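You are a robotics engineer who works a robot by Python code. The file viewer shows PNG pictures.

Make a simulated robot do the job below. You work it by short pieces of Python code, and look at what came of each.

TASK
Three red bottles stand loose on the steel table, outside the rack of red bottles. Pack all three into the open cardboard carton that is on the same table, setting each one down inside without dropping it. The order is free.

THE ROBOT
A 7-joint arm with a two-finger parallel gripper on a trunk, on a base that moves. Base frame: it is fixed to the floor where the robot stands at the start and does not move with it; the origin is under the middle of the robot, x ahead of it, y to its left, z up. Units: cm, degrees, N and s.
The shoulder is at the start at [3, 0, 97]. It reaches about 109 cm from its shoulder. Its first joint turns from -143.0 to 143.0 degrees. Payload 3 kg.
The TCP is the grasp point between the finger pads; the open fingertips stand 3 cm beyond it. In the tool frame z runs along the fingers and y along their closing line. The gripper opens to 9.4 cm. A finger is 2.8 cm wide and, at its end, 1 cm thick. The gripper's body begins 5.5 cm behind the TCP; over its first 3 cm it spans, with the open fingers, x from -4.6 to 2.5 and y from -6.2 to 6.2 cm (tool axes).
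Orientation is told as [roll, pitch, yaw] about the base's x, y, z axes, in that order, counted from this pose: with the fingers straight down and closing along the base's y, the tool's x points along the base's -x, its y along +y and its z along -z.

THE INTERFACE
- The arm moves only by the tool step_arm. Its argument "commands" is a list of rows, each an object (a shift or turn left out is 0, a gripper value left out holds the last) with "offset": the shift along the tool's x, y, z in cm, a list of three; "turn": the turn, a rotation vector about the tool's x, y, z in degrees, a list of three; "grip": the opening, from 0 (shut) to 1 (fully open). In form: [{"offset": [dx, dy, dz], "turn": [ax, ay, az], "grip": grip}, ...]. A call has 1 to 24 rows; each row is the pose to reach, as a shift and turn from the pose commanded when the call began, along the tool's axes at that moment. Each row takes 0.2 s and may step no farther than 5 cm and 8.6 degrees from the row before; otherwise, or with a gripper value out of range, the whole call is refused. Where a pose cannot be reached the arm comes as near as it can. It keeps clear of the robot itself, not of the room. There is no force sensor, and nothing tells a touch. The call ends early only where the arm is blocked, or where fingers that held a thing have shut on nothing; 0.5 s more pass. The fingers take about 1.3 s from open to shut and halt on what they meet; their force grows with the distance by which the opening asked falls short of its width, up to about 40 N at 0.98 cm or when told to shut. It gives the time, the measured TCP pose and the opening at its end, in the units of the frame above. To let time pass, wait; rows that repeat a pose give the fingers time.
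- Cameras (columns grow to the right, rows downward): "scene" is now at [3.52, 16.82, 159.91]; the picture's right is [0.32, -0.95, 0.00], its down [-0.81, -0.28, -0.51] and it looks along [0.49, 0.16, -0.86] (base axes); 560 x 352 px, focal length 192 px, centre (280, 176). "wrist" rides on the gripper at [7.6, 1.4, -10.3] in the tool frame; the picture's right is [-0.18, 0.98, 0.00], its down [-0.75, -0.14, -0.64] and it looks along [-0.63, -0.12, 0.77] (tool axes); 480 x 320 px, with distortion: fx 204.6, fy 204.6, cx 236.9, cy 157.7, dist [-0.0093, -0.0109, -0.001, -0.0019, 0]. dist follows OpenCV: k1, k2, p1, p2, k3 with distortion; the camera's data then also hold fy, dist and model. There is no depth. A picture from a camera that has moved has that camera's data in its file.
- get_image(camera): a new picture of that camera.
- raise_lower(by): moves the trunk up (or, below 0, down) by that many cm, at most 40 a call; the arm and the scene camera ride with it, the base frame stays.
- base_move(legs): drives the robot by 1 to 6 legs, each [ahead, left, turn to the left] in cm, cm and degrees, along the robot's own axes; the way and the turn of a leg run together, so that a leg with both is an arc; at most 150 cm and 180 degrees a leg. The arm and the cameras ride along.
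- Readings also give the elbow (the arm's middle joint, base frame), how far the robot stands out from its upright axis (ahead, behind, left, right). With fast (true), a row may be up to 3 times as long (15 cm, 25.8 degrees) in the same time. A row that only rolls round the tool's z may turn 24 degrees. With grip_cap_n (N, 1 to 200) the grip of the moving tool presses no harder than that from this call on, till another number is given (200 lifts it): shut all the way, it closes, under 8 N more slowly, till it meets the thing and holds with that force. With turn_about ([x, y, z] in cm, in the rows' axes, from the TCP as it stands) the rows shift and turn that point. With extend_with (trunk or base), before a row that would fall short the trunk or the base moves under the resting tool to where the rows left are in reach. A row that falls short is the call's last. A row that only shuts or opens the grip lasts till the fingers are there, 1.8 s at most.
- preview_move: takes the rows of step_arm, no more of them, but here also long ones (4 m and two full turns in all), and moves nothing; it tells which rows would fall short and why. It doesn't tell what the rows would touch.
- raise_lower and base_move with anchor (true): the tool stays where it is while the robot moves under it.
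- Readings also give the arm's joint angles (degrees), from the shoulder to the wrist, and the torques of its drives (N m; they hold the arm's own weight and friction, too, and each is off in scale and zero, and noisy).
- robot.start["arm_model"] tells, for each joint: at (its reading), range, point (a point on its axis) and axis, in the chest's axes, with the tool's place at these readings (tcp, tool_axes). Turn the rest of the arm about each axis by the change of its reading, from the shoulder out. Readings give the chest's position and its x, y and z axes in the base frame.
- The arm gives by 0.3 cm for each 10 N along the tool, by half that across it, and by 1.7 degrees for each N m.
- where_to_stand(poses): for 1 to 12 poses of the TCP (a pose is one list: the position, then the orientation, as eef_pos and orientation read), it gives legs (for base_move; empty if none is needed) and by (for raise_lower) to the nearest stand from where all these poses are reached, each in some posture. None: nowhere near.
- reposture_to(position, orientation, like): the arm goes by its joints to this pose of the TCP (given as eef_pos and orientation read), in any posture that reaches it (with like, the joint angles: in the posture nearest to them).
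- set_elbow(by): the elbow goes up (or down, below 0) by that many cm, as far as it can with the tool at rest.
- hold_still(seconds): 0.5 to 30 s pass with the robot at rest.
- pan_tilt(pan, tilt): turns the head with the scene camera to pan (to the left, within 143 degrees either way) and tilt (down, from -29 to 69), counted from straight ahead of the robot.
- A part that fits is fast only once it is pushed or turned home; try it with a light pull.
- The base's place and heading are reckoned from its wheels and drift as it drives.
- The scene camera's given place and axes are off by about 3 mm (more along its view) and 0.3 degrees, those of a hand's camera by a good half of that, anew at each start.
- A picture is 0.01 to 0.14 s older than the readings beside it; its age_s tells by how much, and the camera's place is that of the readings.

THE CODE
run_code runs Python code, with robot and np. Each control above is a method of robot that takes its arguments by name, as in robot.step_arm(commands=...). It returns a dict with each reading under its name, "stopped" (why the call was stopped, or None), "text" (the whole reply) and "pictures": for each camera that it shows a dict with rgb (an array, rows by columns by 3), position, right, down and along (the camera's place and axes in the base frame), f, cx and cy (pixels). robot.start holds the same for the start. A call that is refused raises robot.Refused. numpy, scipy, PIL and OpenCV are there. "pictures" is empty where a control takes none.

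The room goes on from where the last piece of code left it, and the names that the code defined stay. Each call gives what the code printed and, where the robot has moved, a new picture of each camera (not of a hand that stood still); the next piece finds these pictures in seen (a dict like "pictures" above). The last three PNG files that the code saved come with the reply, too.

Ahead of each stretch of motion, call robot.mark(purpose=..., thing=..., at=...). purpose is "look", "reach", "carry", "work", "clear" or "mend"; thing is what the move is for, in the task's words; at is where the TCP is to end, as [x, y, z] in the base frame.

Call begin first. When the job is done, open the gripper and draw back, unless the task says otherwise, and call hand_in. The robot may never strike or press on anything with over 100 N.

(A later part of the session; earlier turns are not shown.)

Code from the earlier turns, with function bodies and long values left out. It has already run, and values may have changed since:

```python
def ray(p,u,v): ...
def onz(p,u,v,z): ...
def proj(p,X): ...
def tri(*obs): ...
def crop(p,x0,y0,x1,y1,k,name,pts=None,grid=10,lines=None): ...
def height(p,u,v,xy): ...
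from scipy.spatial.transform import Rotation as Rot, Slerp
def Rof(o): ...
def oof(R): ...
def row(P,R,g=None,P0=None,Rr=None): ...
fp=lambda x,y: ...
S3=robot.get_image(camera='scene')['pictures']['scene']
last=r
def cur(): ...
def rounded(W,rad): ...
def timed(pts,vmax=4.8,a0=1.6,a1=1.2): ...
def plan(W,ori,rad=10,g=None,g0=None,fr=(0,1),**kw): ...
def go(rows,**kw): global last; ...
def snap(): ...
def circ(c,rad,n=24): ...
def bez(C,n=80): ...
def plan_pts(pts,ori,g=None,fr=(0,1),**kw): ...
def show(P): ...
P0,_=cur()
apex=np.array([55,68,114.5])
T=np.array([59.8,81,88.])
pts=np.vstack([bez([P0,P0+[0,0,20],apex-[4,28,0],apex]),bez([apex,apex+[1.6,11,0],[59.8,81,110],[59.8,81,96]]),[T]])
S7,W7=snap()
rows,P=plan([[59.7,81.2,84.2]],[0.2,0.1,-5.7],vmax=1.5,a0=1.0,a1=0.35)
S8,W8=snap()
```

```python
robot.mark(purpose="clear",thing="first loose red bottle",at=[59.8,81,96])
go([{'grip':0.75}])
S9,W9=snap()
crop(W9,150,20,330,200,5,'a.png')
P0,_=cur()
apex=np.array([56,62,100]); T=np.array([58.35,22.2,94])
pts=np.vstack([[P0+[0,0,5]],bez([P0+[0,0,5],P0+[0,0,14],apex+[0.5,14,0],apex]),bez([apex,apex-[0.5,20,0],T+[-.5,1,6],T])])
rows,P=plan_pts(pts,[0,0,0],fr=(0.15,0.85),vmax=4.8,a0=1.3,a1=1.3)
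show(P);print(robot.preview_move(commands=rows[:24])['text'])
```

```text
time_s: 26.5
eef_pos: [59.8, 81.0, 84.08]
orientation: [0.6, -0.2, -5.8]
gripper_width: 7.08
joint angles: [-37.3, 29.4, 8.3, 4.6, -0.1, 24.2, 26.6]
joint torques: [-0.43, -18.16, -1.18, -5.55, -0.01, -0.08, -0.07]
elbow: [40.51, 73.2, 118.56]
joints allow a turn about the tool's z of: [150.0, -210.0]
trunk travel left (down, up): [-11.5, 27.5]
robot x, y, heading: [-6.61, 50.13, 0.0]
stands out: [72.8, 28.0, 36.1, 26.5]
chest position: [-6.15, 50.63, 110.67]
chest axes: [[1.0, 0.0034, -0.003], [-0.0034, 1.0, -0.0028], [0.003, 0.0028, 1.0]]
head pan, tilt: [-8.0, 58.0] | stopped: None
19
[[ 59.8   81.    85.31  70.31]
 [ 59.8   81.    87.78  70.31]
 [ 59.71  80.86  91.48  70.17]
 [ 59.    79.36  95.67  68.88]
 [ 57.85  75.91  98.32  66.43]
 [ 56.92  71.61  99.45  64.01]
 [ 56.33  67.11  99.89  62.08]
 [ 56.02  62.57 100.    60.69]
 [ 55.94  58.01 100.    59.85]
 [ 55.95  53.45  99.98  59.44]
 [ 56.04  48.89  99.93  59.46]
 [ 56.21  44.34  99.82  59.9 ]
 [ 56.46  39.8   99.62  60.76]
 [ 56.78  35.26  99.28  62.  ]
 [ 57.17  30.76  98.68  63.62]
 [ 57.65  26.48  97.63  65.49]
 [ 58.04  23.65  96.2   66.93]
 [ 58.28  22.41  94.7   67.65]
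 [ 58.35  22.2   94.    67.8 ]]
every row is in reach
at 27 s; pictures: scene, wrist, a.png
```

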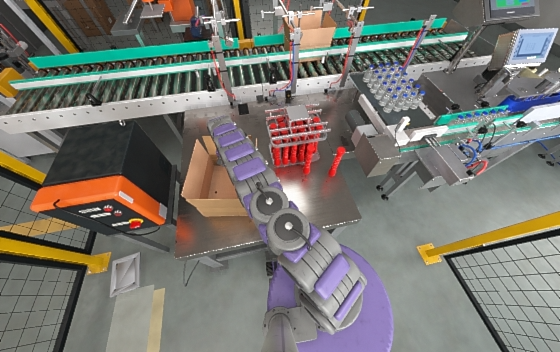

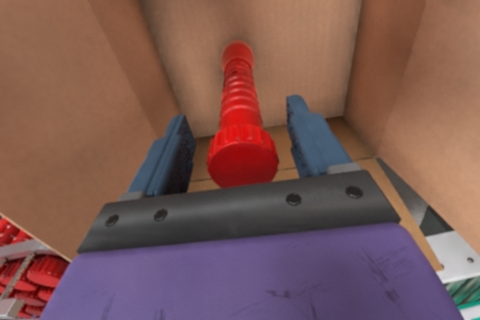

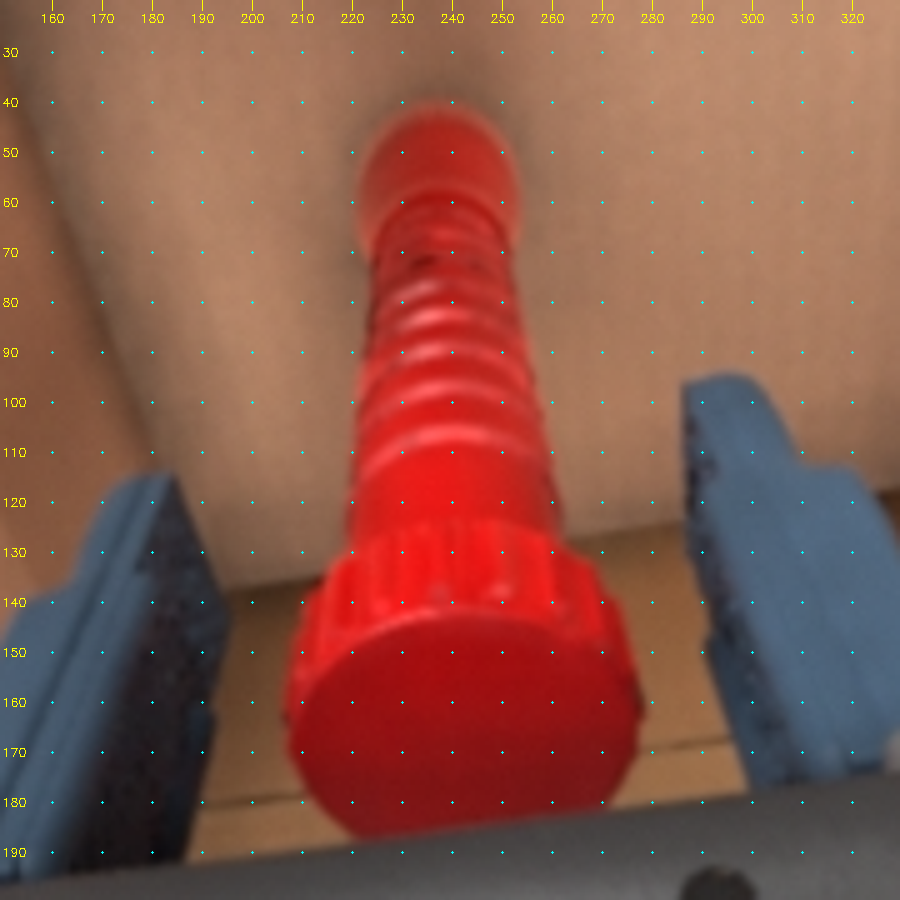

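```python
robot.mark(purpose="reach",thing="second loose red bottle",at=[58.3,22.2,84])
go(rows)
S10,W10=snap()
crop(W10,150,20,330,200,6,'a.png',lines=[circ([58.2,22.2,85.5],1.9),circ([58.2,22.2,62],2.1)])
crop(S10,172,100,372,225,6,'b.png')
```

```text
time_s: 31.3
eef_pos: [58.08, 22.12, 94.25]
orientation: [0.0, 0.0, -0.2]
gripper_width: 7.08
joint angles: [-4.9, 25.9, 20.4, 4.3, -8.1, 27.4, -33.7]
joint torques: [0.46, -14.98, -3.88, -4.17, 0.02, 0.03, -0.08]
elbow: [40.04, 34.21, 125.44]
joints allow a turn about the tool's z of: [210.0, -150.0]
trunk travel left (down, up): [-11.5, 27.5]
robot x, y, heading: [-6.61, 50.13, 0.0]
stands out: [71.5, 27.9, 26.6, 35.1]
chest position: [-6.17, 50.25, 110.88]
chest axes: [[1.0, 0.0034, -0.0031], [-0.0034, 1.0, 0.0009], [0.0031, -0.0009, 1.0]]
head pan, tilt: [-8.0, 58.0] | stopped: None
at 31 s; pictures: scene, wrist, a.png, b.png
```

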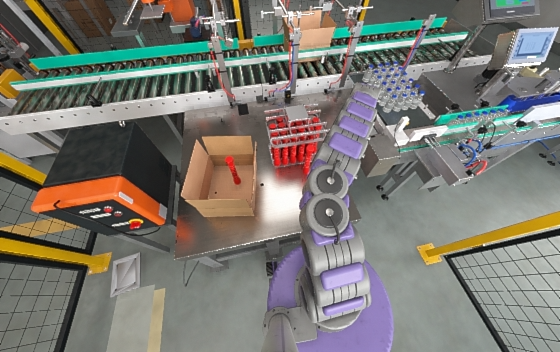

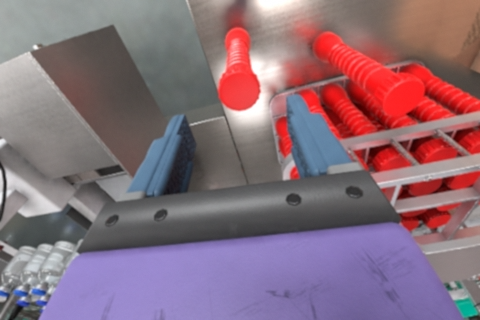

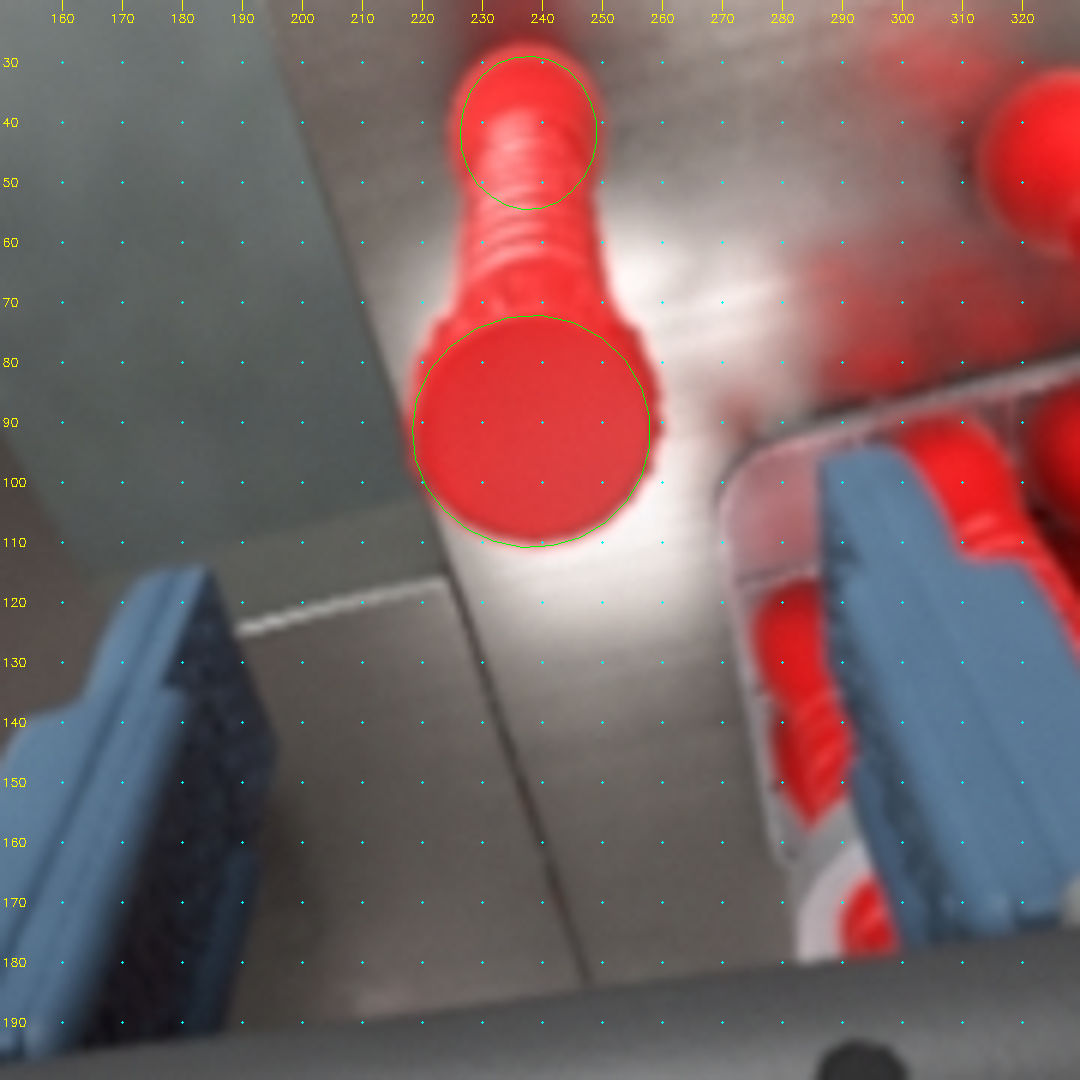

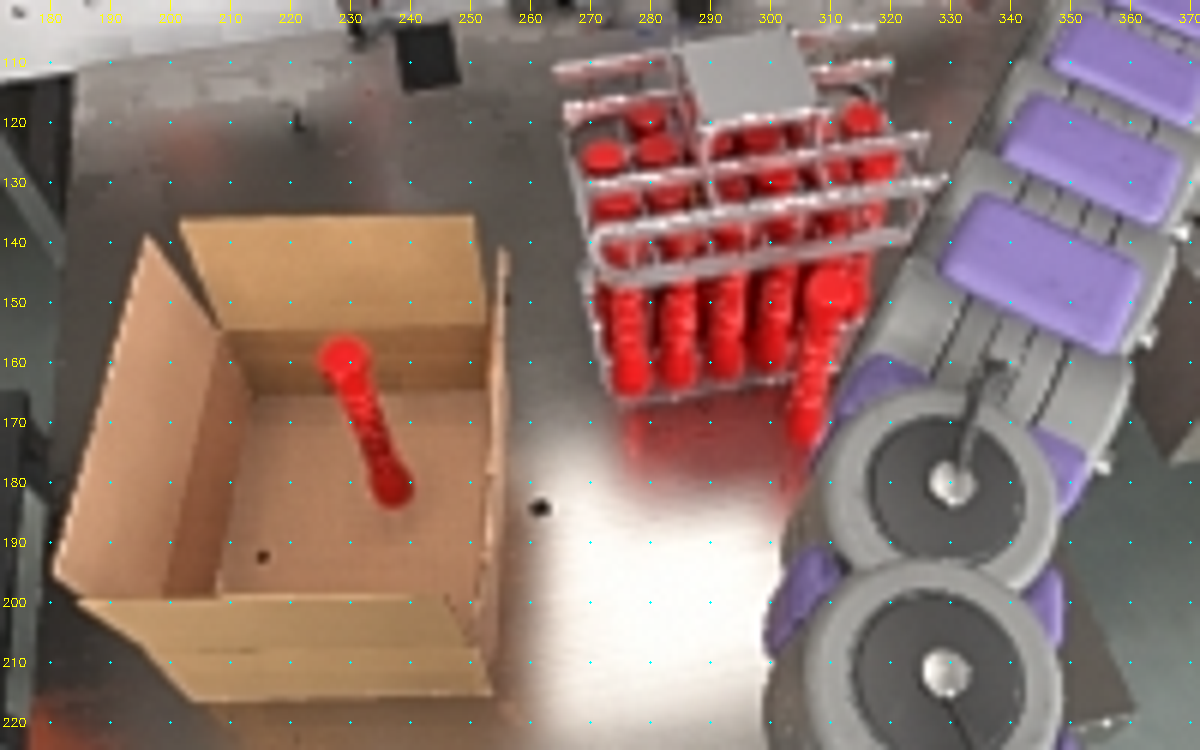

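```python
robot.mark(purpose="reach",thing="second loose red bottle",at=[58.2,22.2,83.8])
rows,P=plan([[58.2,22.2,83.8]],[0,0,0],vmax=3,a0=1.3,a1=1.0)
go(rows)
P0,_=cur()
if np.linalg.norm(P0-[58.2,22.2,83.8])<0.6:
    go([{'grip':0}],grip_cap_n=25)
GB=cur()
S11,W11=snap()
crop(W11,150,20,330,200,5,'a.png')
crop(W10,300,20,480,220,5,'b.png',lines=[circ([61.7,38.3,85.5],1.9),circ([61.7,38.3,62],2.1),[[70.4,26.1,89.5],[68.9,47,89.4]]])
```

```text
time_s: 33.1
eef_pos: [58.19, 22.19, 83.5]
orientation: [0.0, 0.0, -0.2]
gripper_width: 7.08
joint angles: [-2.2, 29.6, 18.6, 4.6, -0.7, 24.2, -34.4]
joint torques: [-0.43, -15.91, -1.44, -5.39, -0.03, -0.03, -0.15]
elbow: [41.14, 33.72, 118.0]
joints allow a turn about the tool's z of: [210.0, -150.0]
trunk travel left (down, up): [-11.5, 27.5]
robot x, y, heading: [-6.61, 50.13, 0.0]
stands out: [71.5, 27.9, 26.6, 35.0]
chest position: [-6.16, 50.24, 110.88]
chest axes: [[1.0, 0.0035, -0.0032], [-0.0034, 1.0, 0.001], [0.0032, -0.001, 1.0]]
head pan, tilt: [-8.0, 58.0] | stopped: None
time_s: 34.7
eef_pos: [58.24, 22.38, 83.6]
orientation: [0.0, 0.4, -0.2]
gripper_width: 3.81
joint angles: [-2.1, 29.8, 18.4, 4.3, -0.6, 24.5, -34.2]
joint torques: [0.5, -16.98, -1.45, -3.58, 0.06, -0.27, 0.01]
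elbow: [41.38, 33.73, 117.84]
joints allow a turn about the tool's z of: [210.0, -150.0]
trunk travel left (down, up): [-11.5, 27.5]
robot x, y, heading: [-6.61, 50.13, 0.0]
stands out: [71.7, 27.9, 26.6, 35.0]
chest position: [-6.17, 50.24, 110.88]
chest axes: [[1.0, 0.0035, -0.0032], [-0.0035, 1.0, 0.0009], [0.0032, -0.0009, 1.0]]
head pan, tilt: [-8.0, 58.0] | stopped: None
at 35 s; pictures: scene, wrist, a.png, b.png
```

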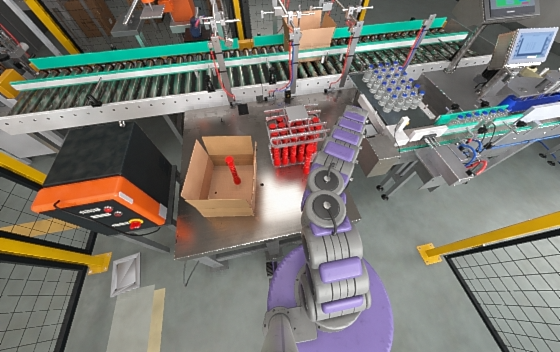

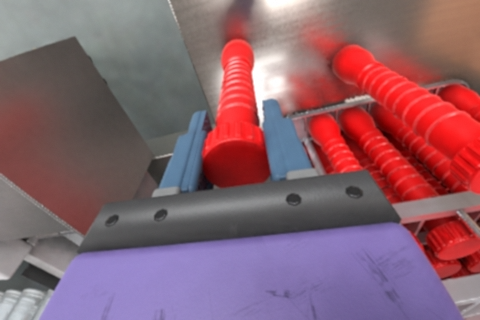

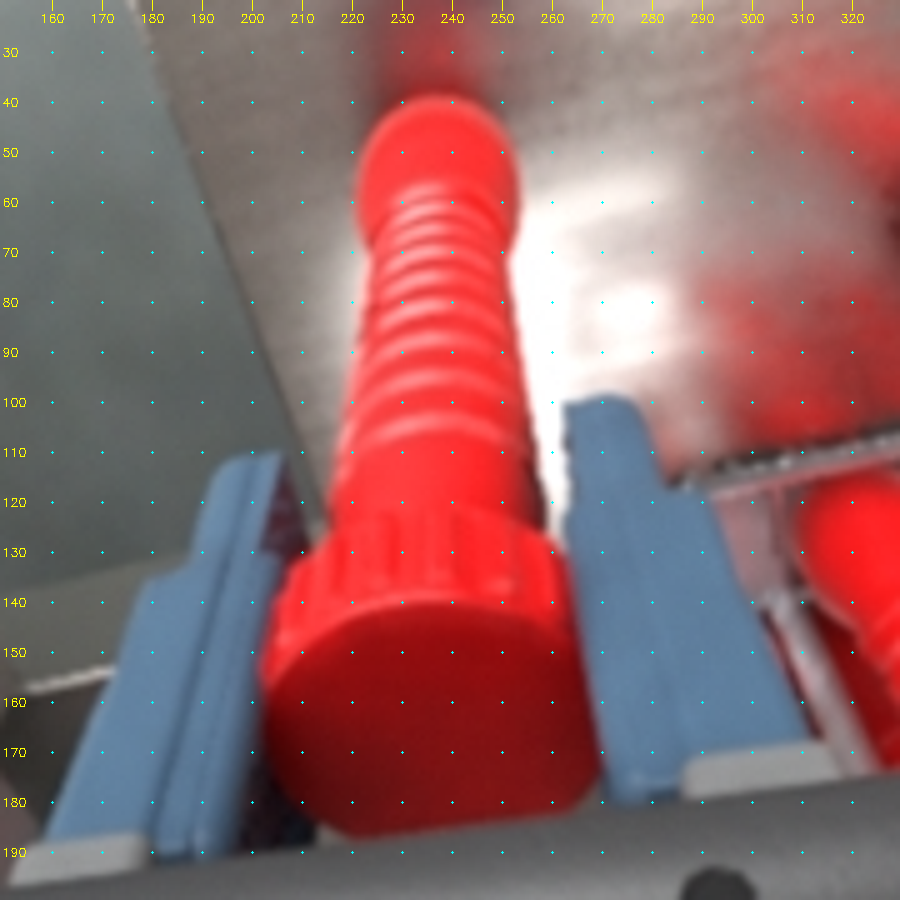

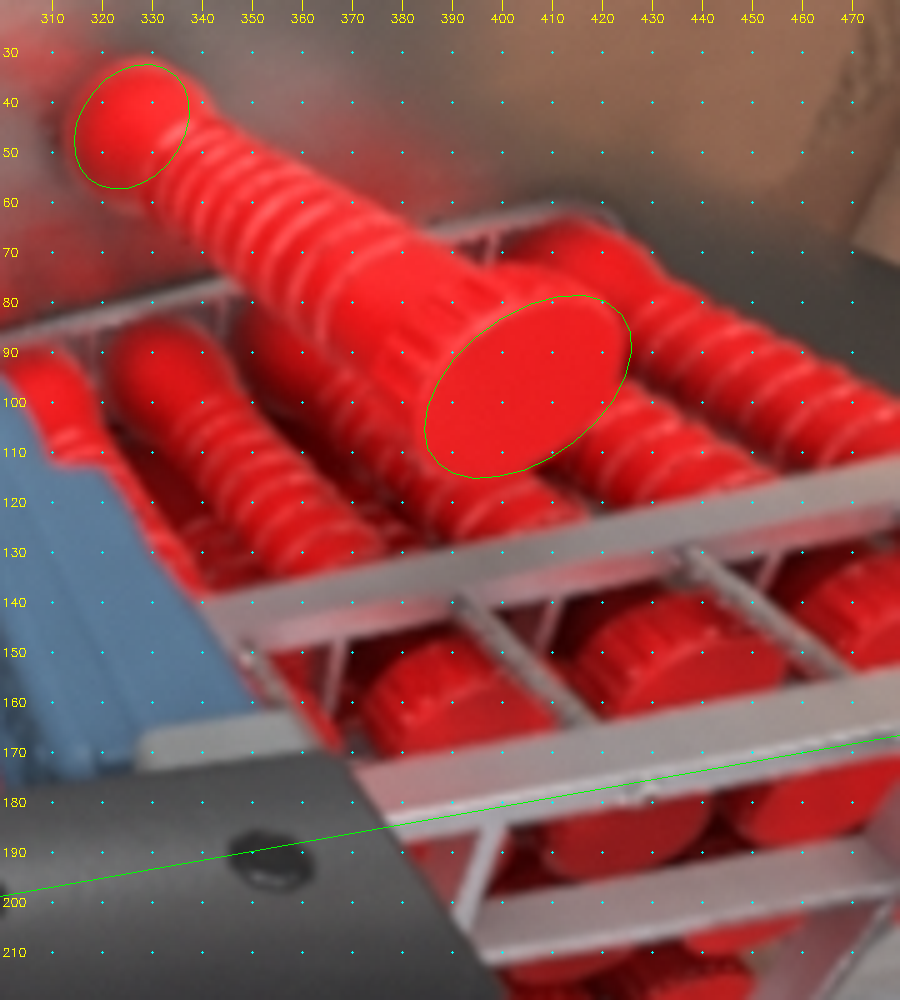

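```python
P0,_=cur()
apex=np.array([50.5,68,114.5]); T=np.array([52.5,82,87.])
pts=np.vstack([bez([P0,P0+[0,0,10],P0+[-7,0,22],apex-[0.5,24,0],apex]),bez([apex,apex+[0.3,12,0],[52.3,82,111],[52.5,82,96]]),[T]])
rows,P=plan_pts(pts,[0.0,0.3,-6],fr=(0.1,0.8),vmax=4.95,a0=1.5,a1=1.6)
show(P);pv=robot.preview_move(commands=rows[:24])['text'];print(pv)
dC=np.hypot(pts[:,0]-61.7,pts[:,1]-38.3).min();print('to C',dC)
if len(rows)<=24 and 'every' in pv and dC>8:
    robot.mark(purpose="carry",thing="second loose red bottle into the carton",at=[52.5,82,84.2])
    go(rows)
    S12,W12=snap()
    crop(W12,120,0,360,200,5,'a.png',grid=20)
```

```text
23
[[ 58.19  22.38  85.09  67.58]
 [ 57.81  22.48  88.04  67.19]
 [ 56.82  23.11  92.35  66.04]
 [ 55.49  24.7   96.79  64.17]
 [ 54.17  27.31 100.74  61.96]
 [ 53.05  30.73 104.08  59.71]
 [ 52.16  34.7  106.82  57.68]
 [ 51.49  39.04 109.03  56.01]
 [ 51.02  43.6  110.79  54.81]
 [ 50.7   48.31 112.16  54.13]
 [ 50.51  53.11 113.19  53.99]
 [ 50.42  57.98 113.91  54.38]
 [ 50.43  62.87 114.35  55.3 ]
 [ 50.5   67.79 114.5   56.69]
 [ 50.7   72.69 114.24  58.59]
 [ 51.16  77.34 112.83  60.94]
 [ 51.77  80.45 109.18  62.92]
 [ 52.2   81.61 104.44  63.86]
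 [ 52.42  81.95  99.54  64.22]
 [ 52.5   82.    94.63  64.31]
 [ 52.5   82.    90.5   64.31]
 [ 52.5   82.    87.95  64.31]
 [ 52.5   82.    87.    64.31]]
every row is in reach
to C 10.011295689902122
time_s: 40.3
eef_pos: [52.22, 81.84, 86.97]
orientation: [0.0, 0.1, -5.7]
gripper_width: 3.79
joint angles: [-42.6, 23.5, 10.5, 12.9, -8.2, 18.9, 33.1]
joint torques: [0.41, -17.42, -3.41, -4.65, 0.15, -0.14, -0.11]
elbow: [36.52, 73.52, 125.69]
joints allow a turn about the tool's z of: [150.0, -210.0]
trunk travel left (down, up): [-11.5, 27.5]
robot x, y, heading: [-6.61, 50.13, 0.0]
stands out: [65.5, 28.1, 37.6, 26.5]
chest position: [-6.29, 50.9, 110.59]
chest axes: [[1.0, 0.0035, -0.0028], [-0.0035, 1.0, -0.0028], [0.0028, 0.0028, 1.0]]
head pan, tilt: [-8.0, 58.0] | stopped: None
at 40 s; pictures: scene, wrist, a.png
```

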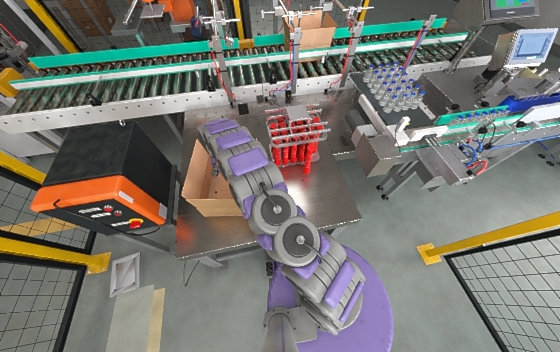

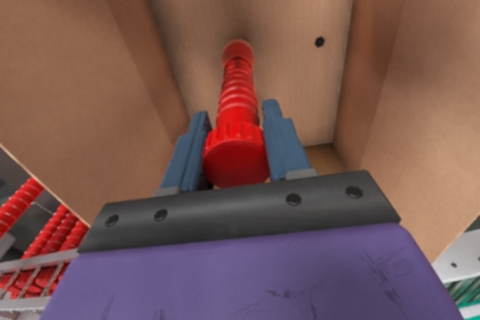

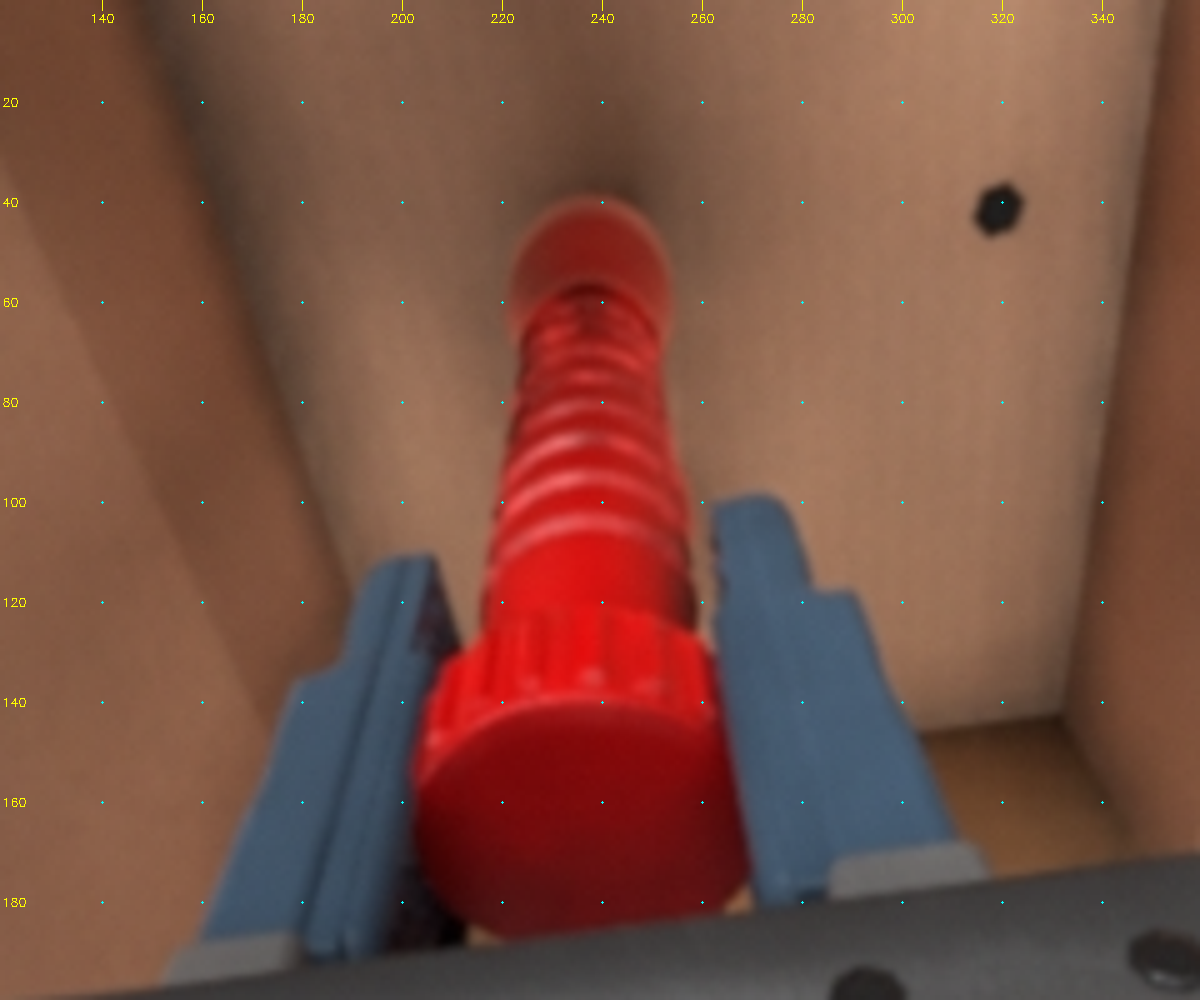

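```python
tq0=np.array(last['joint torques'])
P0,_=cur()
rows,P=plan([[P0[0]+0.1,P0[1],84.08]],[-0.1,0.2,-5.7],vmax=1.2,a0=1.0,a1=0.35)
go(rows)
d=np.array(last['joint torques'])-tq0;print(d)
if d[1]>2.5 and d[3]>1.5:
    robot.mark(purpose="clear",thing="second loose red bottle",at=[52.3,81.8,96])
    go([{'grip':0.75}])
S13,W13=snap()
crop(W13,150,20,330,200,5,'a.png')
```

```text
time_s: 41.6
eef_pos: [52.32, 81.75, 84.0]
orientation: [0.0, 0.1, -5.7]
gripper_width: 3.79
joint angles: [-42.5, 24.7, 10.5, 12.6, -6.8, 18.2, 32.2]
joint torques: [-0.65, -13.81, -2.46, -1.01, 0.01, 0.2, -0.06]
elbow: [37.09, 74.13, 123.11]
joints allow a turn about the tool's z of: [150.0, -210.0]
trunk travel left (down, up): [-11.5, 27.5]
robot x, y, heading: [-6.61, 50.13, 0.0]
stands out: [65.5, 28.1, 37.4, 26.5]
chest position: [-6.3, 50.9, 110.59]
chest axes: [[1.0, 0.0035, -0.0027], [-0.0035, 1.0, -0.0028], [0.0027, 0.0028, 1.0]]
head pan, tilt: [-8.0, 58.0] | stopped: None
[-1.06  3.61  0.95  3.64 -0.14  0.34  0.05]
time_s: 42.4
eef_pos: [52.25, 81.76, 84.02]
orientation: [-0.1, 0.1, -5.7]
gripper_width: 7.09
joint angles: [-42.5, 24.8, 10.5, 12.6, -6.8, 18.2, 32.3]
joint torques: [-0.14, -17.03, -2.25, -3.53, 0.07, -0.1, -0.06]
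elbow: [37.09, 74.13, 123.11]
joints allow a turn about the tool's z of: [150.0, -210.0]
trunk travel left (down, up): [-11.5, 27.5]
robot x, y, heading: [-6.61, 50.13, 0.0]
stands out: [65.5, 28.1, 37.4, 26.5]
chest position: [-6.29, 50.91, 110.59]
chest axes: [[1.0, 0.0034, -0.0028], [-0.0035, 1.0, -0.0029], [0.0028, 0.0029, 1.0]]
head pan, tilt: [-8.0, 58.0] | stopped: None
at 42 s; pictures: scene, wrist, a.png
```

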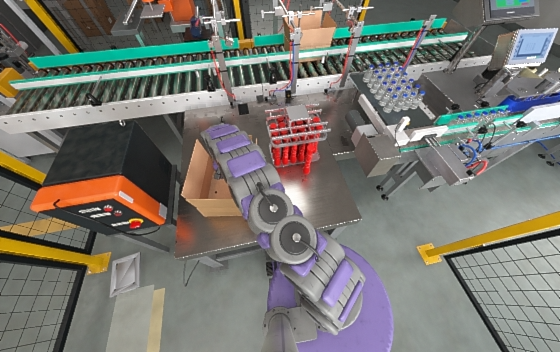

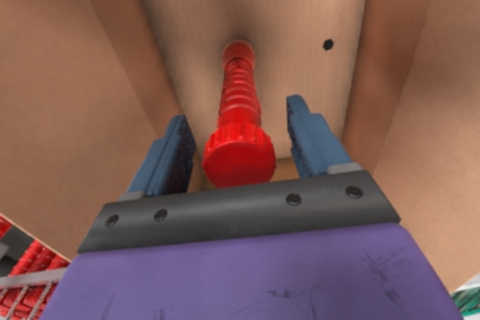

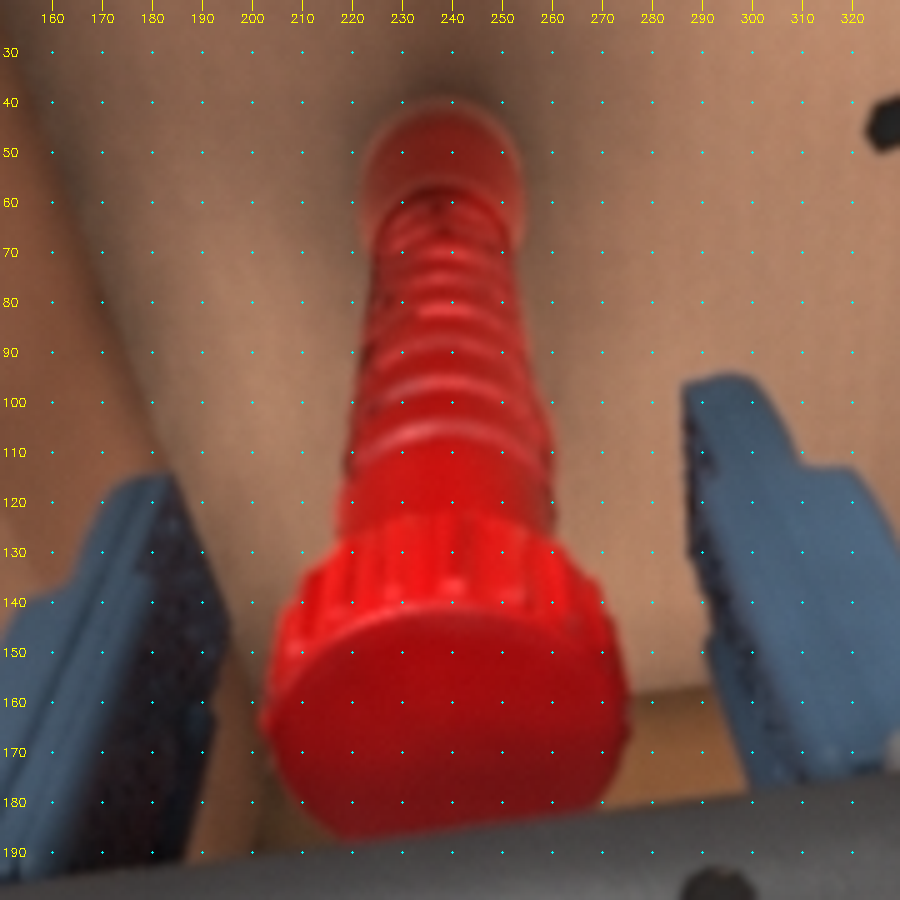

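```python
P0,_=cur()
apex=np.array([55,64,99.5]); T=np.array([61.6,38.25,94])
pts=np.vstack([[P0+[0,0,5]],bez([P0+[0,0,5],P0+[0,0,14],apex+[-2.4,12,0],apex]),bez([apex,apex+[2.6,-13,0],T+[-.4,1,5],T])])
rows,P=plan_pts(pts,[0,0,4],fr=(0.15,0.85),vmax=4.8,a0=1.3,a1=1.3)
show(P);pv=robot.preview_move(commands=rows[:24])['text'];print(pv)
if 'every' in pv:
    robot.mark(purpose="reach",thing="third loose red bottle",at=[61.65,38.25,83.9])
    go(rows)
    S14,W14=snap()
    crop(W14,150,20,330,200,6,'a.png',lines=[circ([61.65,38.25,85.5],1.9),circ([61.65,38.25,62],2.1),[[70.1,30,89.5],[68.9,47,89.4]]])
    crop(S14,172,100,372,225,6,'b.png')
```

```text
16
[[52.25 81.76 85.23 63.98]
 [52.25 81.76 87.64 63.98]
 [52.26 81.62 91.25 63.92]
 [52.4  80.1  95.38 63.31]
 [52.83 76.6  97.99 62.12]
 [53.47 72.34 99.06 61.03]
 [54.24 67.98 99.43 60.31]
 [55.08 63.61 99.5  60.  ]
 [56.   59.26 99.47 60.09]
 [57.   54.92 99.36 60.59]
 [58.07 50.61 99.1  61.47]
 [59.2  46.34 98.58 62.72]
 [60.35 42.28 97.58 64.24]
 [61.15 39.62 96.16 65.41]
 [61.52 38.47 94.68 65.97]
 [61.6  38.25 94.   66.09]]
every row is in reach
time_s: 46.8
eef_pos: [61.74, 38.36, 94.06]
orientation: [0.0, -0.1, 3.7]
gripper_width: 7.09
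joint angles: [-17.9, 23.7, 20.2, 7.4, -12.5, 25.1, -21.2]
joint torques: [0.59, -15.64, -4.99, -4.4, 0.07, -0.08, -0.08]
elbow: [41.49, 44.53, 127.64]
joints allow a turn about the tool's z of: [200.0, -160.0]
trunk travel left (down, up): [-11.5, 27.5]
robot x, y, heading: [-6.61, 50.13, 0.0]
stands out: [74.5, 27.9, 26.6, 26.5]
chest position: [-6.25, 50.42, 110.66]
chest axes: [[1.0, 0.0034, -0.0032], [-0.0034, 1.0, -0.0001], [0.0032, 0.0001, 1.0]]
head pan, tilt: [-8.0, 58.0] | stopped: None
at 47 s; pictures: scene, wrist, a.png, b.png
```

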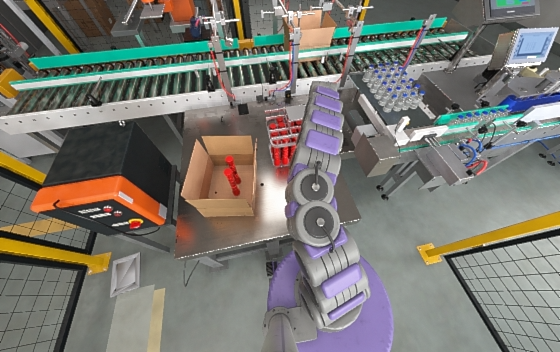

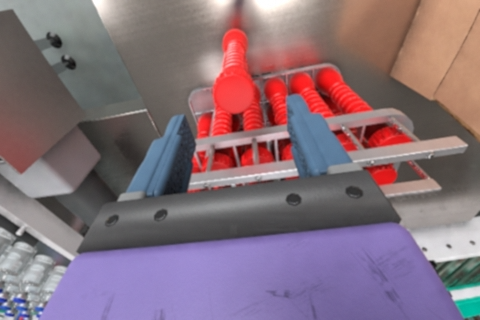

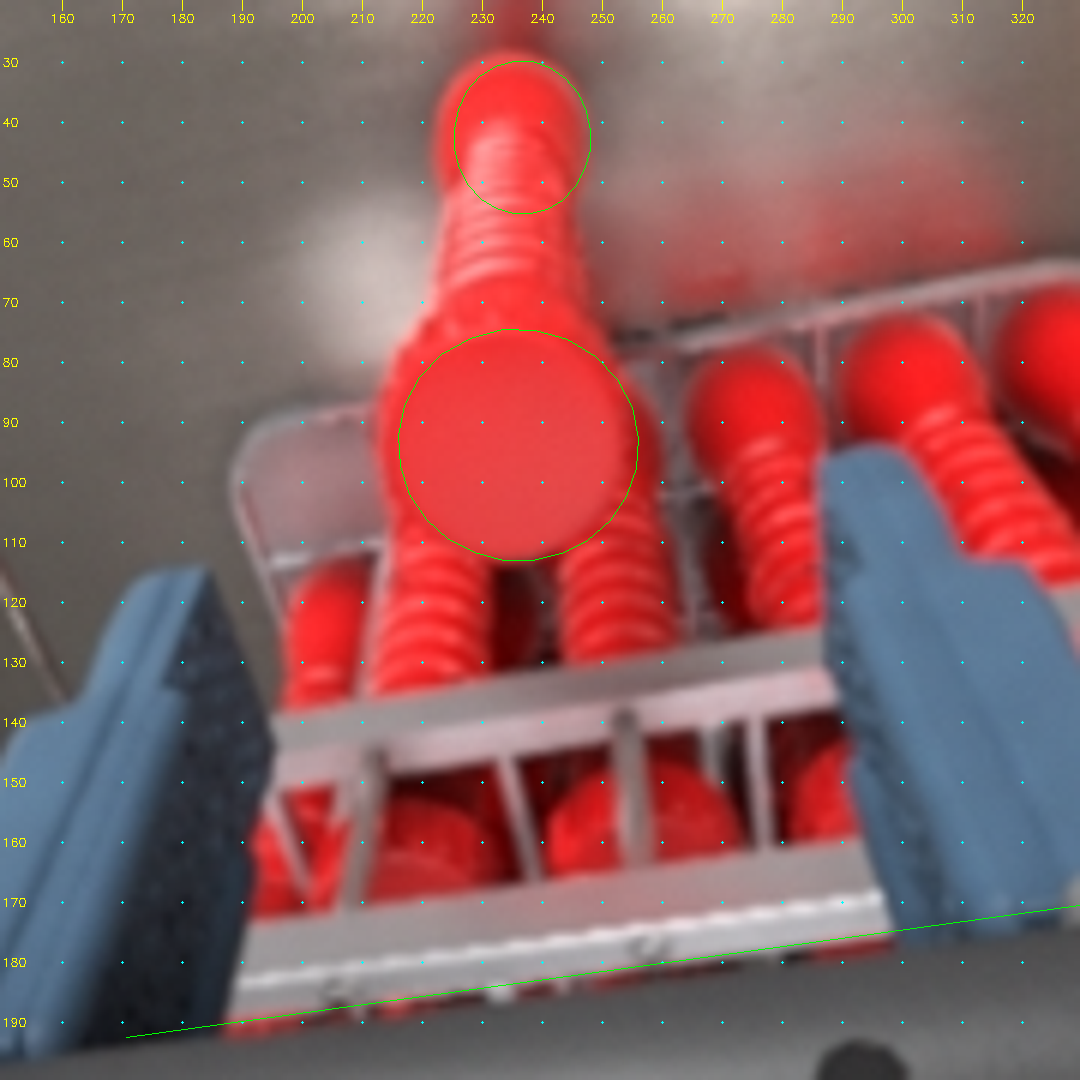

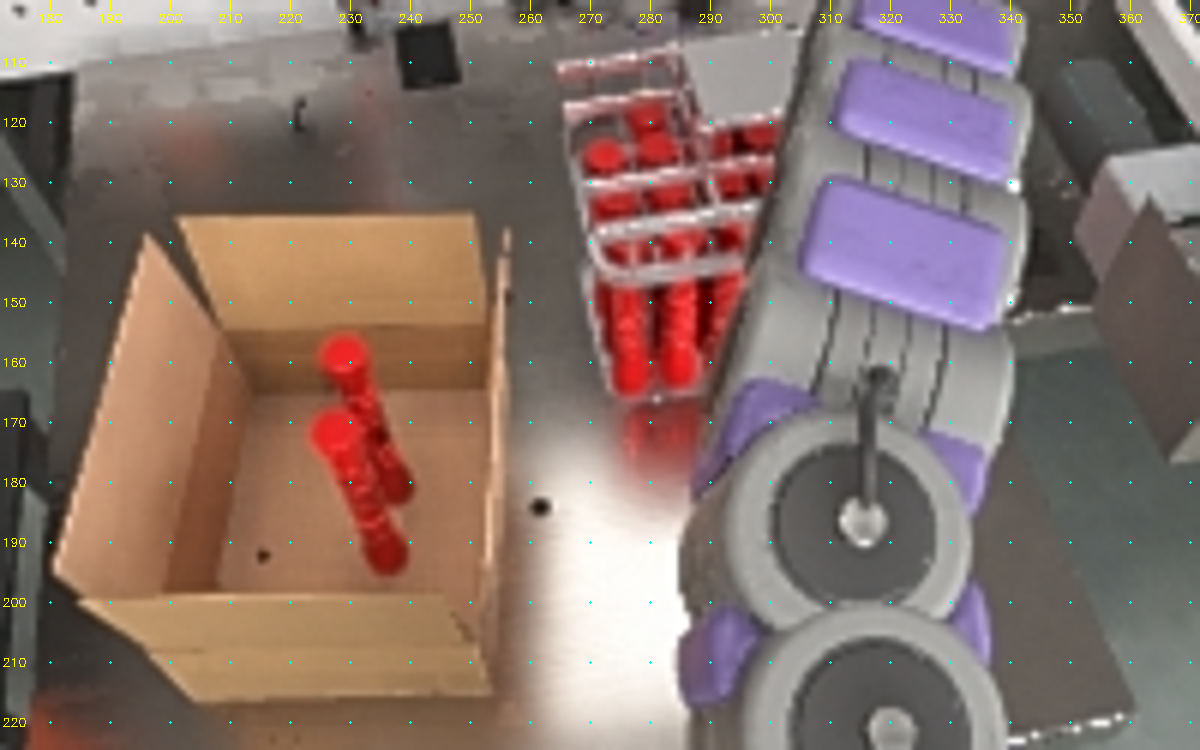

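```python
T=[61.65,38.05,84.0]
robot.mark(purpose="reach",thing="third loose red bottle",at=T)
tq0=np.array(last['joint torques'])
rows,P=plan([T],[0,0,4],vmax=2.5,a0=1.3,a1=0.8)
go(rows)
P0,_=cur()
if np.linalg.norm(P0-T)<0.6 and last['joint torques'][1]-tq0[1]<2.5:
    go([{'grip':0}],grip_cap_n=25)
GC=cur()
S15,W15=snap()
crop(W15,150,20,330,200,5,'a.png')
```

```text
time_s: 48.6
eef_pos: [61.61, 38.07, 83.9]
orientation: [0.1, 0.1, 4.3]
gripper_width: 7.09
joint angles: [-15.6, 27.6, 18.8, 7.2, -4.7, 22.3, -24.0]
joint torques: [0.58, -15.9, -2.27, -4.88, 0.03, -0.08, -0.2]
elbow: [43.06, 44.61, 119.87]
joints allow a turn about the tool's z of: [200.0, -160.0]
trunk travel left (down, up): [-11.5, 27.5]
robot x, y, heading: [-6.61, 50.13, 0.0]
stands out: [74.6, 27.9, 26.6, 26.5]
chest position: [-6.25, 50.42, 110.66]
chest axes: [[1.0, 0.0034, -0.0033], [-0.0034, 1.0, -0.0001], [0.0033, 0.0001, 1.0]]
head pan, tilt: [-8.0, 58.0] | stopped: None
time_s: 50.3
eef_pos: [61.51, 38.01, 84.13]
orientation: [0.2, 0.0, 4.3]
gripper_width: 3.84
joint angles: [-15.5, 27.5, 18.8, 7.4, -4.8, 22.1, -24.1]
joint torques: [0.67, -14.02, -2.37, -2.12, -0.03, -0.45, -0.12]
elbow: [43.25, 44.28, 120.13]
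joints allow a turn about the tool's z of: [200.0, -160.0]
trunk travel left (down, up): [-11.5, 27.5]
robot x, y, heading: [-6.61, 50.13, 0.0]
stands out: [74.5, 27.9, 26.6, 26.5]
chest position: [-6.28, 50.42, 110.66]
chest axes: [[1.0, 0.0035, -0.0029], [-0.0035, 1.0, -0.0001], [0.0029, 0.0001, 1.0]]
head pan, tilt: [-8.0, 58.0] | stopped: None
at 50 s; pictures: scene, wrist, a.png
```

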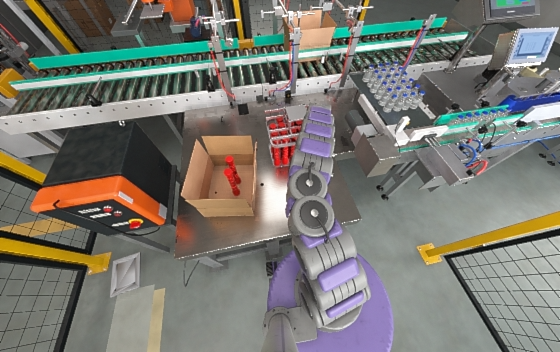

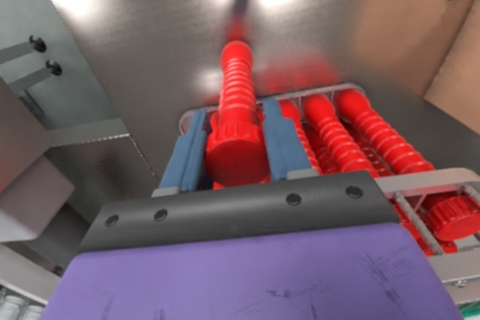

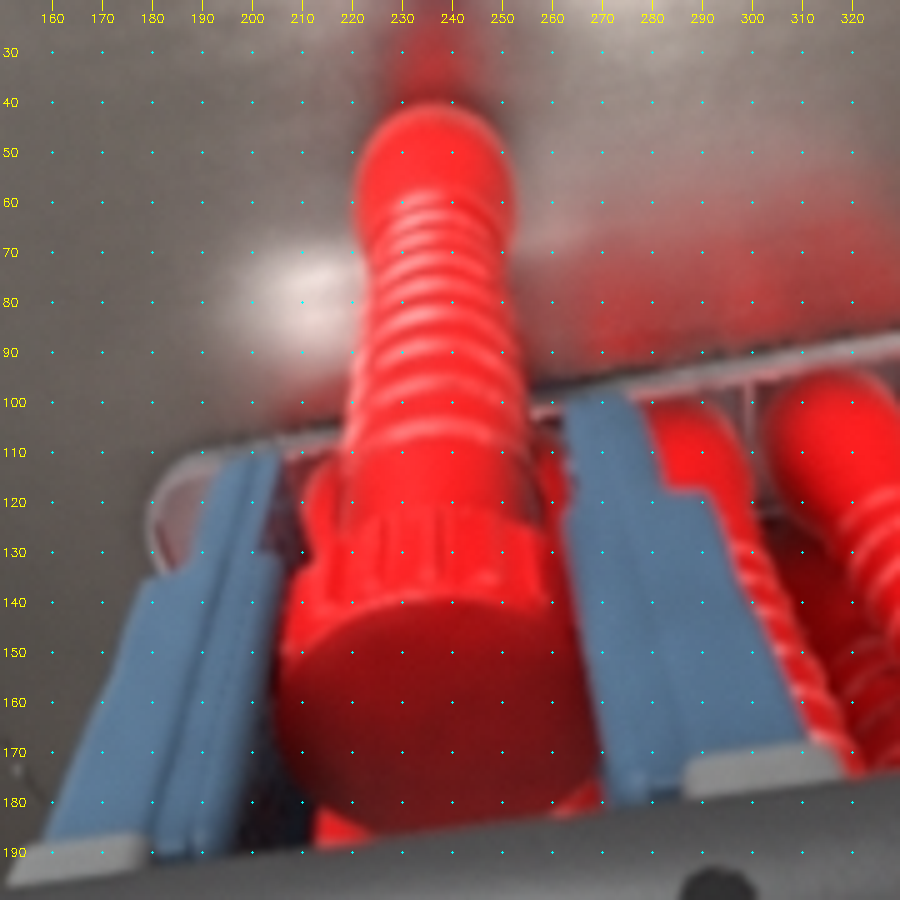

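```python
P0,_=cur()
apex=np.array([47,68,115]); T=np.array([45.4,82.7,87.3])
pts=np.vstack([bez([P0,P0+[0,0,10],P0+[-5,0,24],apex-[-4.5,17,0],apex]),bez([apex,apex+[-2.4,12,0],[45.3,82.7,111.5],[45.4,82.7,96]]),[T]])
rows,P=plan_pts(pts,[0.1,0.0,-6],fr=(0.15,0.8),vmax=4.8,a0=1.5,a1=1.5)
show(P);pv=robot.preview_move(commands=rows[:24])['text'];print(pv)
m=(pts[:,1]>65)&(pts[:,1]<75.5);print('min z over flap',pts[m,2].min())
if len(rows)<=24 and 'every' in pv and pts[m,2].min()>113.5:
    robot.mark(purpose="carry",thing="third loose red bottle into the carton",at=[45.4,82.7,84.5])
    go(rows)
    S16,W16=snap()
    crop(W16,120,0,360,200,5,'a.png',grid=20)
```

```text
22
[[ 61.47  38.01  85.57  66.01]
 [ 61.21  38.06  88.45  65.74]
 [ 60.47  38.39  92.71  64.95]
 [ 59.33  39.22  97.11  63.69]
 [ 57.93  40.7  101.26  62.06]
 [ 56.36  42.92 104.99  60.2 ]
 [ 54.71  45.84 108.16  58.28]
 [ 53.09  49.35 110.69  56.49]
 [ 51.53  53.28 112.57  55.02]
 [ 50.08  57.47 113.85  53.97]
 [ 48.72  61.82 114.63  53.41]
 [ 47.47  66.26 114.97  53.34]
 [ 46.47  70.77 114.92  53.95]
 [ 45.73  75.28 114.23  55.16]
 [ 45.3   79.25 112.    56.7 ]
 [ 45.24  81.49 108.01  57.83]
 [ 45.31  82.37 103.48  58.37]
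 [ 45.37  82.66  98.86  58.59]
 [ 45.4   82.7   94.24  58.63]
 [ 45.4   82.7   90.48  58.63]
 [ 45.4   82.7   88.17  58.63]
 [ 45.4   82.7   87.3   58.63]]
every row is in reach
min z over flap 114.18911080056546
time_s: 55.9
eef_pos: [45.64, 82.61, 86.91]
orientation: [-0.1, 0.0, -5.8]
gripper_width: 3.83
joint angles: [-37.7, 20.7, 4.4, 18.6, -6.0, 14.5, 40.3]
joint torques: [0.0, -16.59, -1.91, -3.12, 0.03, -0.13, -0.14]
elbow: [34.03, 74.43, 128.91]
joints allow a turn about the tool's z of: [130.0, -210.0]
trunk travel left (down, up): [-11.5, 27.5]
robot x, y, heading: [-6.61, 50.13, 0.0]
stands out: [58.8, 28.1, 38.5, 26.5]
chest position: [-6.26, 50.71, 110.76]
chest axes: [[1.0, 0.0034, -0.0026], [-0.0035, 1.0, -0.0028], [0.0026, 0.0028, 1.0]]
head pan, tilt: [-8.0, 58.0] | stopped: None
at 56 s; pictures: scene, wrist, a.png
```

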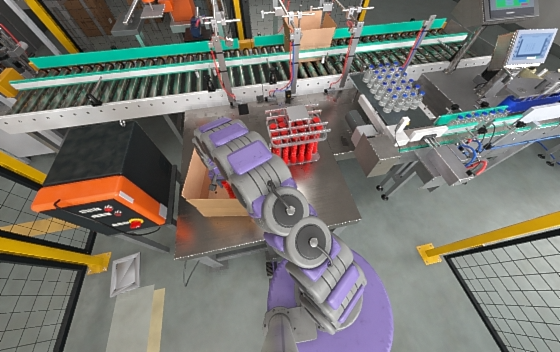

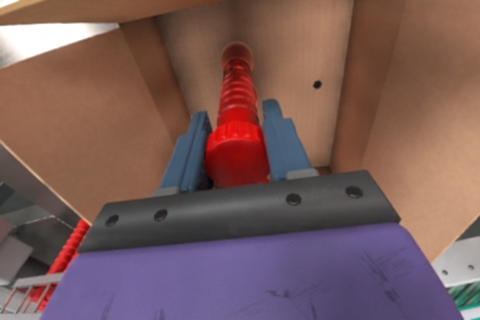

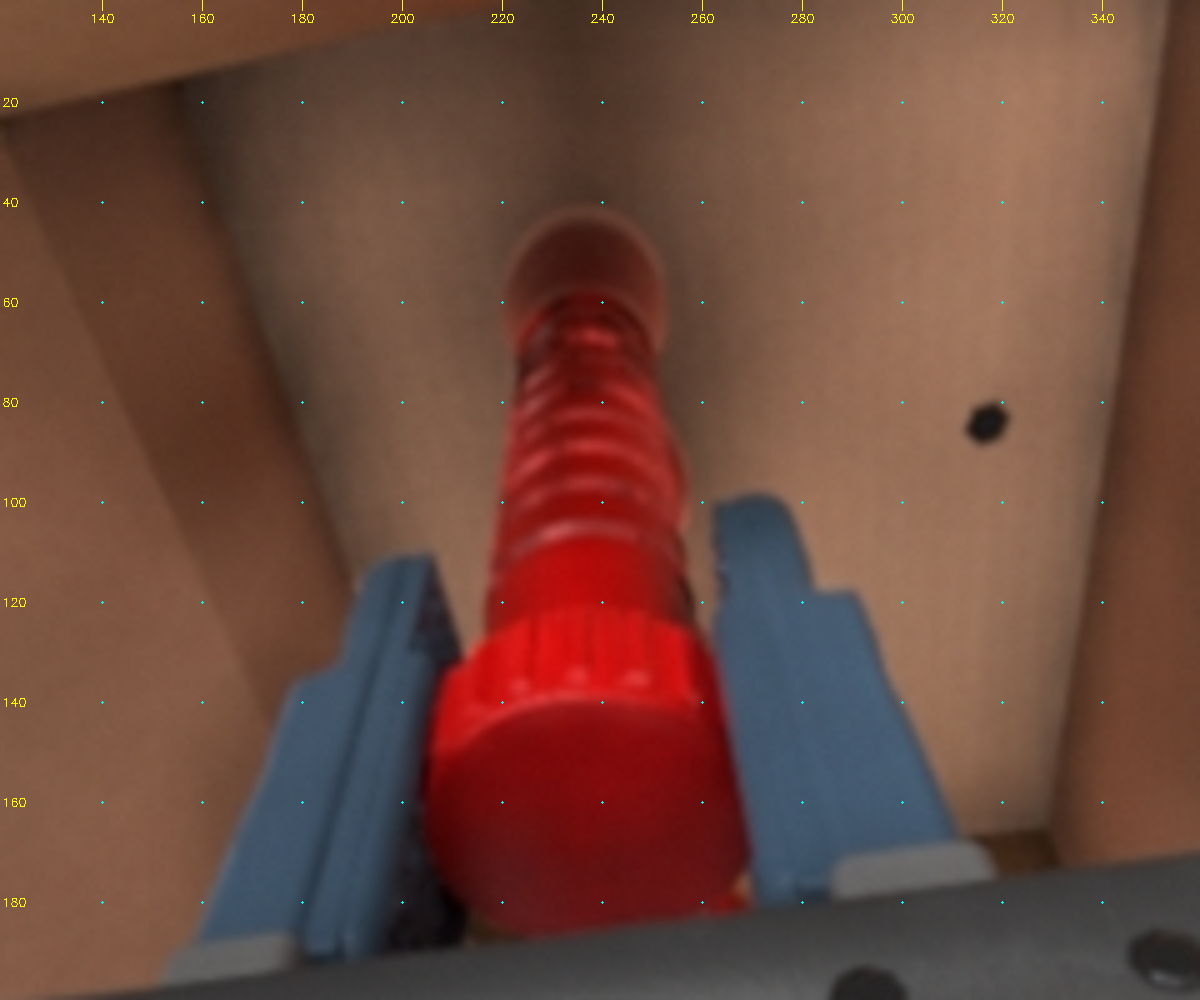

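```python
tq0=np.array(last['joint torques'])
P0,_=cur()
rows,P=plan([[P0[0]-0.1,P0[1],84.35]],[0.1,0.0,-5.8],vmax=1.2,a0=1.0,a1=0.35)
go(rows)
d=np.array(last['joint torques'])-tq0;print(d)
if d[1]>2.3 and d[3]>1.5:
    robot.mark(purpose="clear",thing="third loose red bottle",at=[45.5,82.6,96])
    go([{'grip':0.8}])
S17,W17=snap()
crop(W17,150,20,330,200,5,'a.png')
```

```text
time_s: 57.1
eef_pos: [45.32, 82.81, 84.46]
orientation: [-0.3, 0.2, -5.7]
gripper_width: 3.83
joint angles: [-37.9, 21.7, 4.2, 18.4, -5.6, 13.8, 40.4]
joint torques: [0.51, -14.66, -2.29, -1.99, 0.08, -0.49, -0.03]
elbow: [34.09, 75.24, 126.35]
joints allow a turn about the tool's z of: [130.0, -210.0]
trunk travel left (down, up): [-11.5, 27.5]
robot x, y, heading: [-6.61, 50.13, 0.0]
stands out: [58.6, 28.1, 38.7, 26.5]
chest position: [-6.28, 50.71, 110.76]
chest axes: [[1.0, 0.0034, -0.0024], [-0.0034, 1.0, -0.0028], [0.0024, 0.0028, 1.0]]
head pan, tilt: [-8.0, 58.0] | stopped: None
[ 0.51  1.93 -0.38  1.13  0.05 -0.36  0.11]
at 57 s; pictures: scene, wrist, a.png
```

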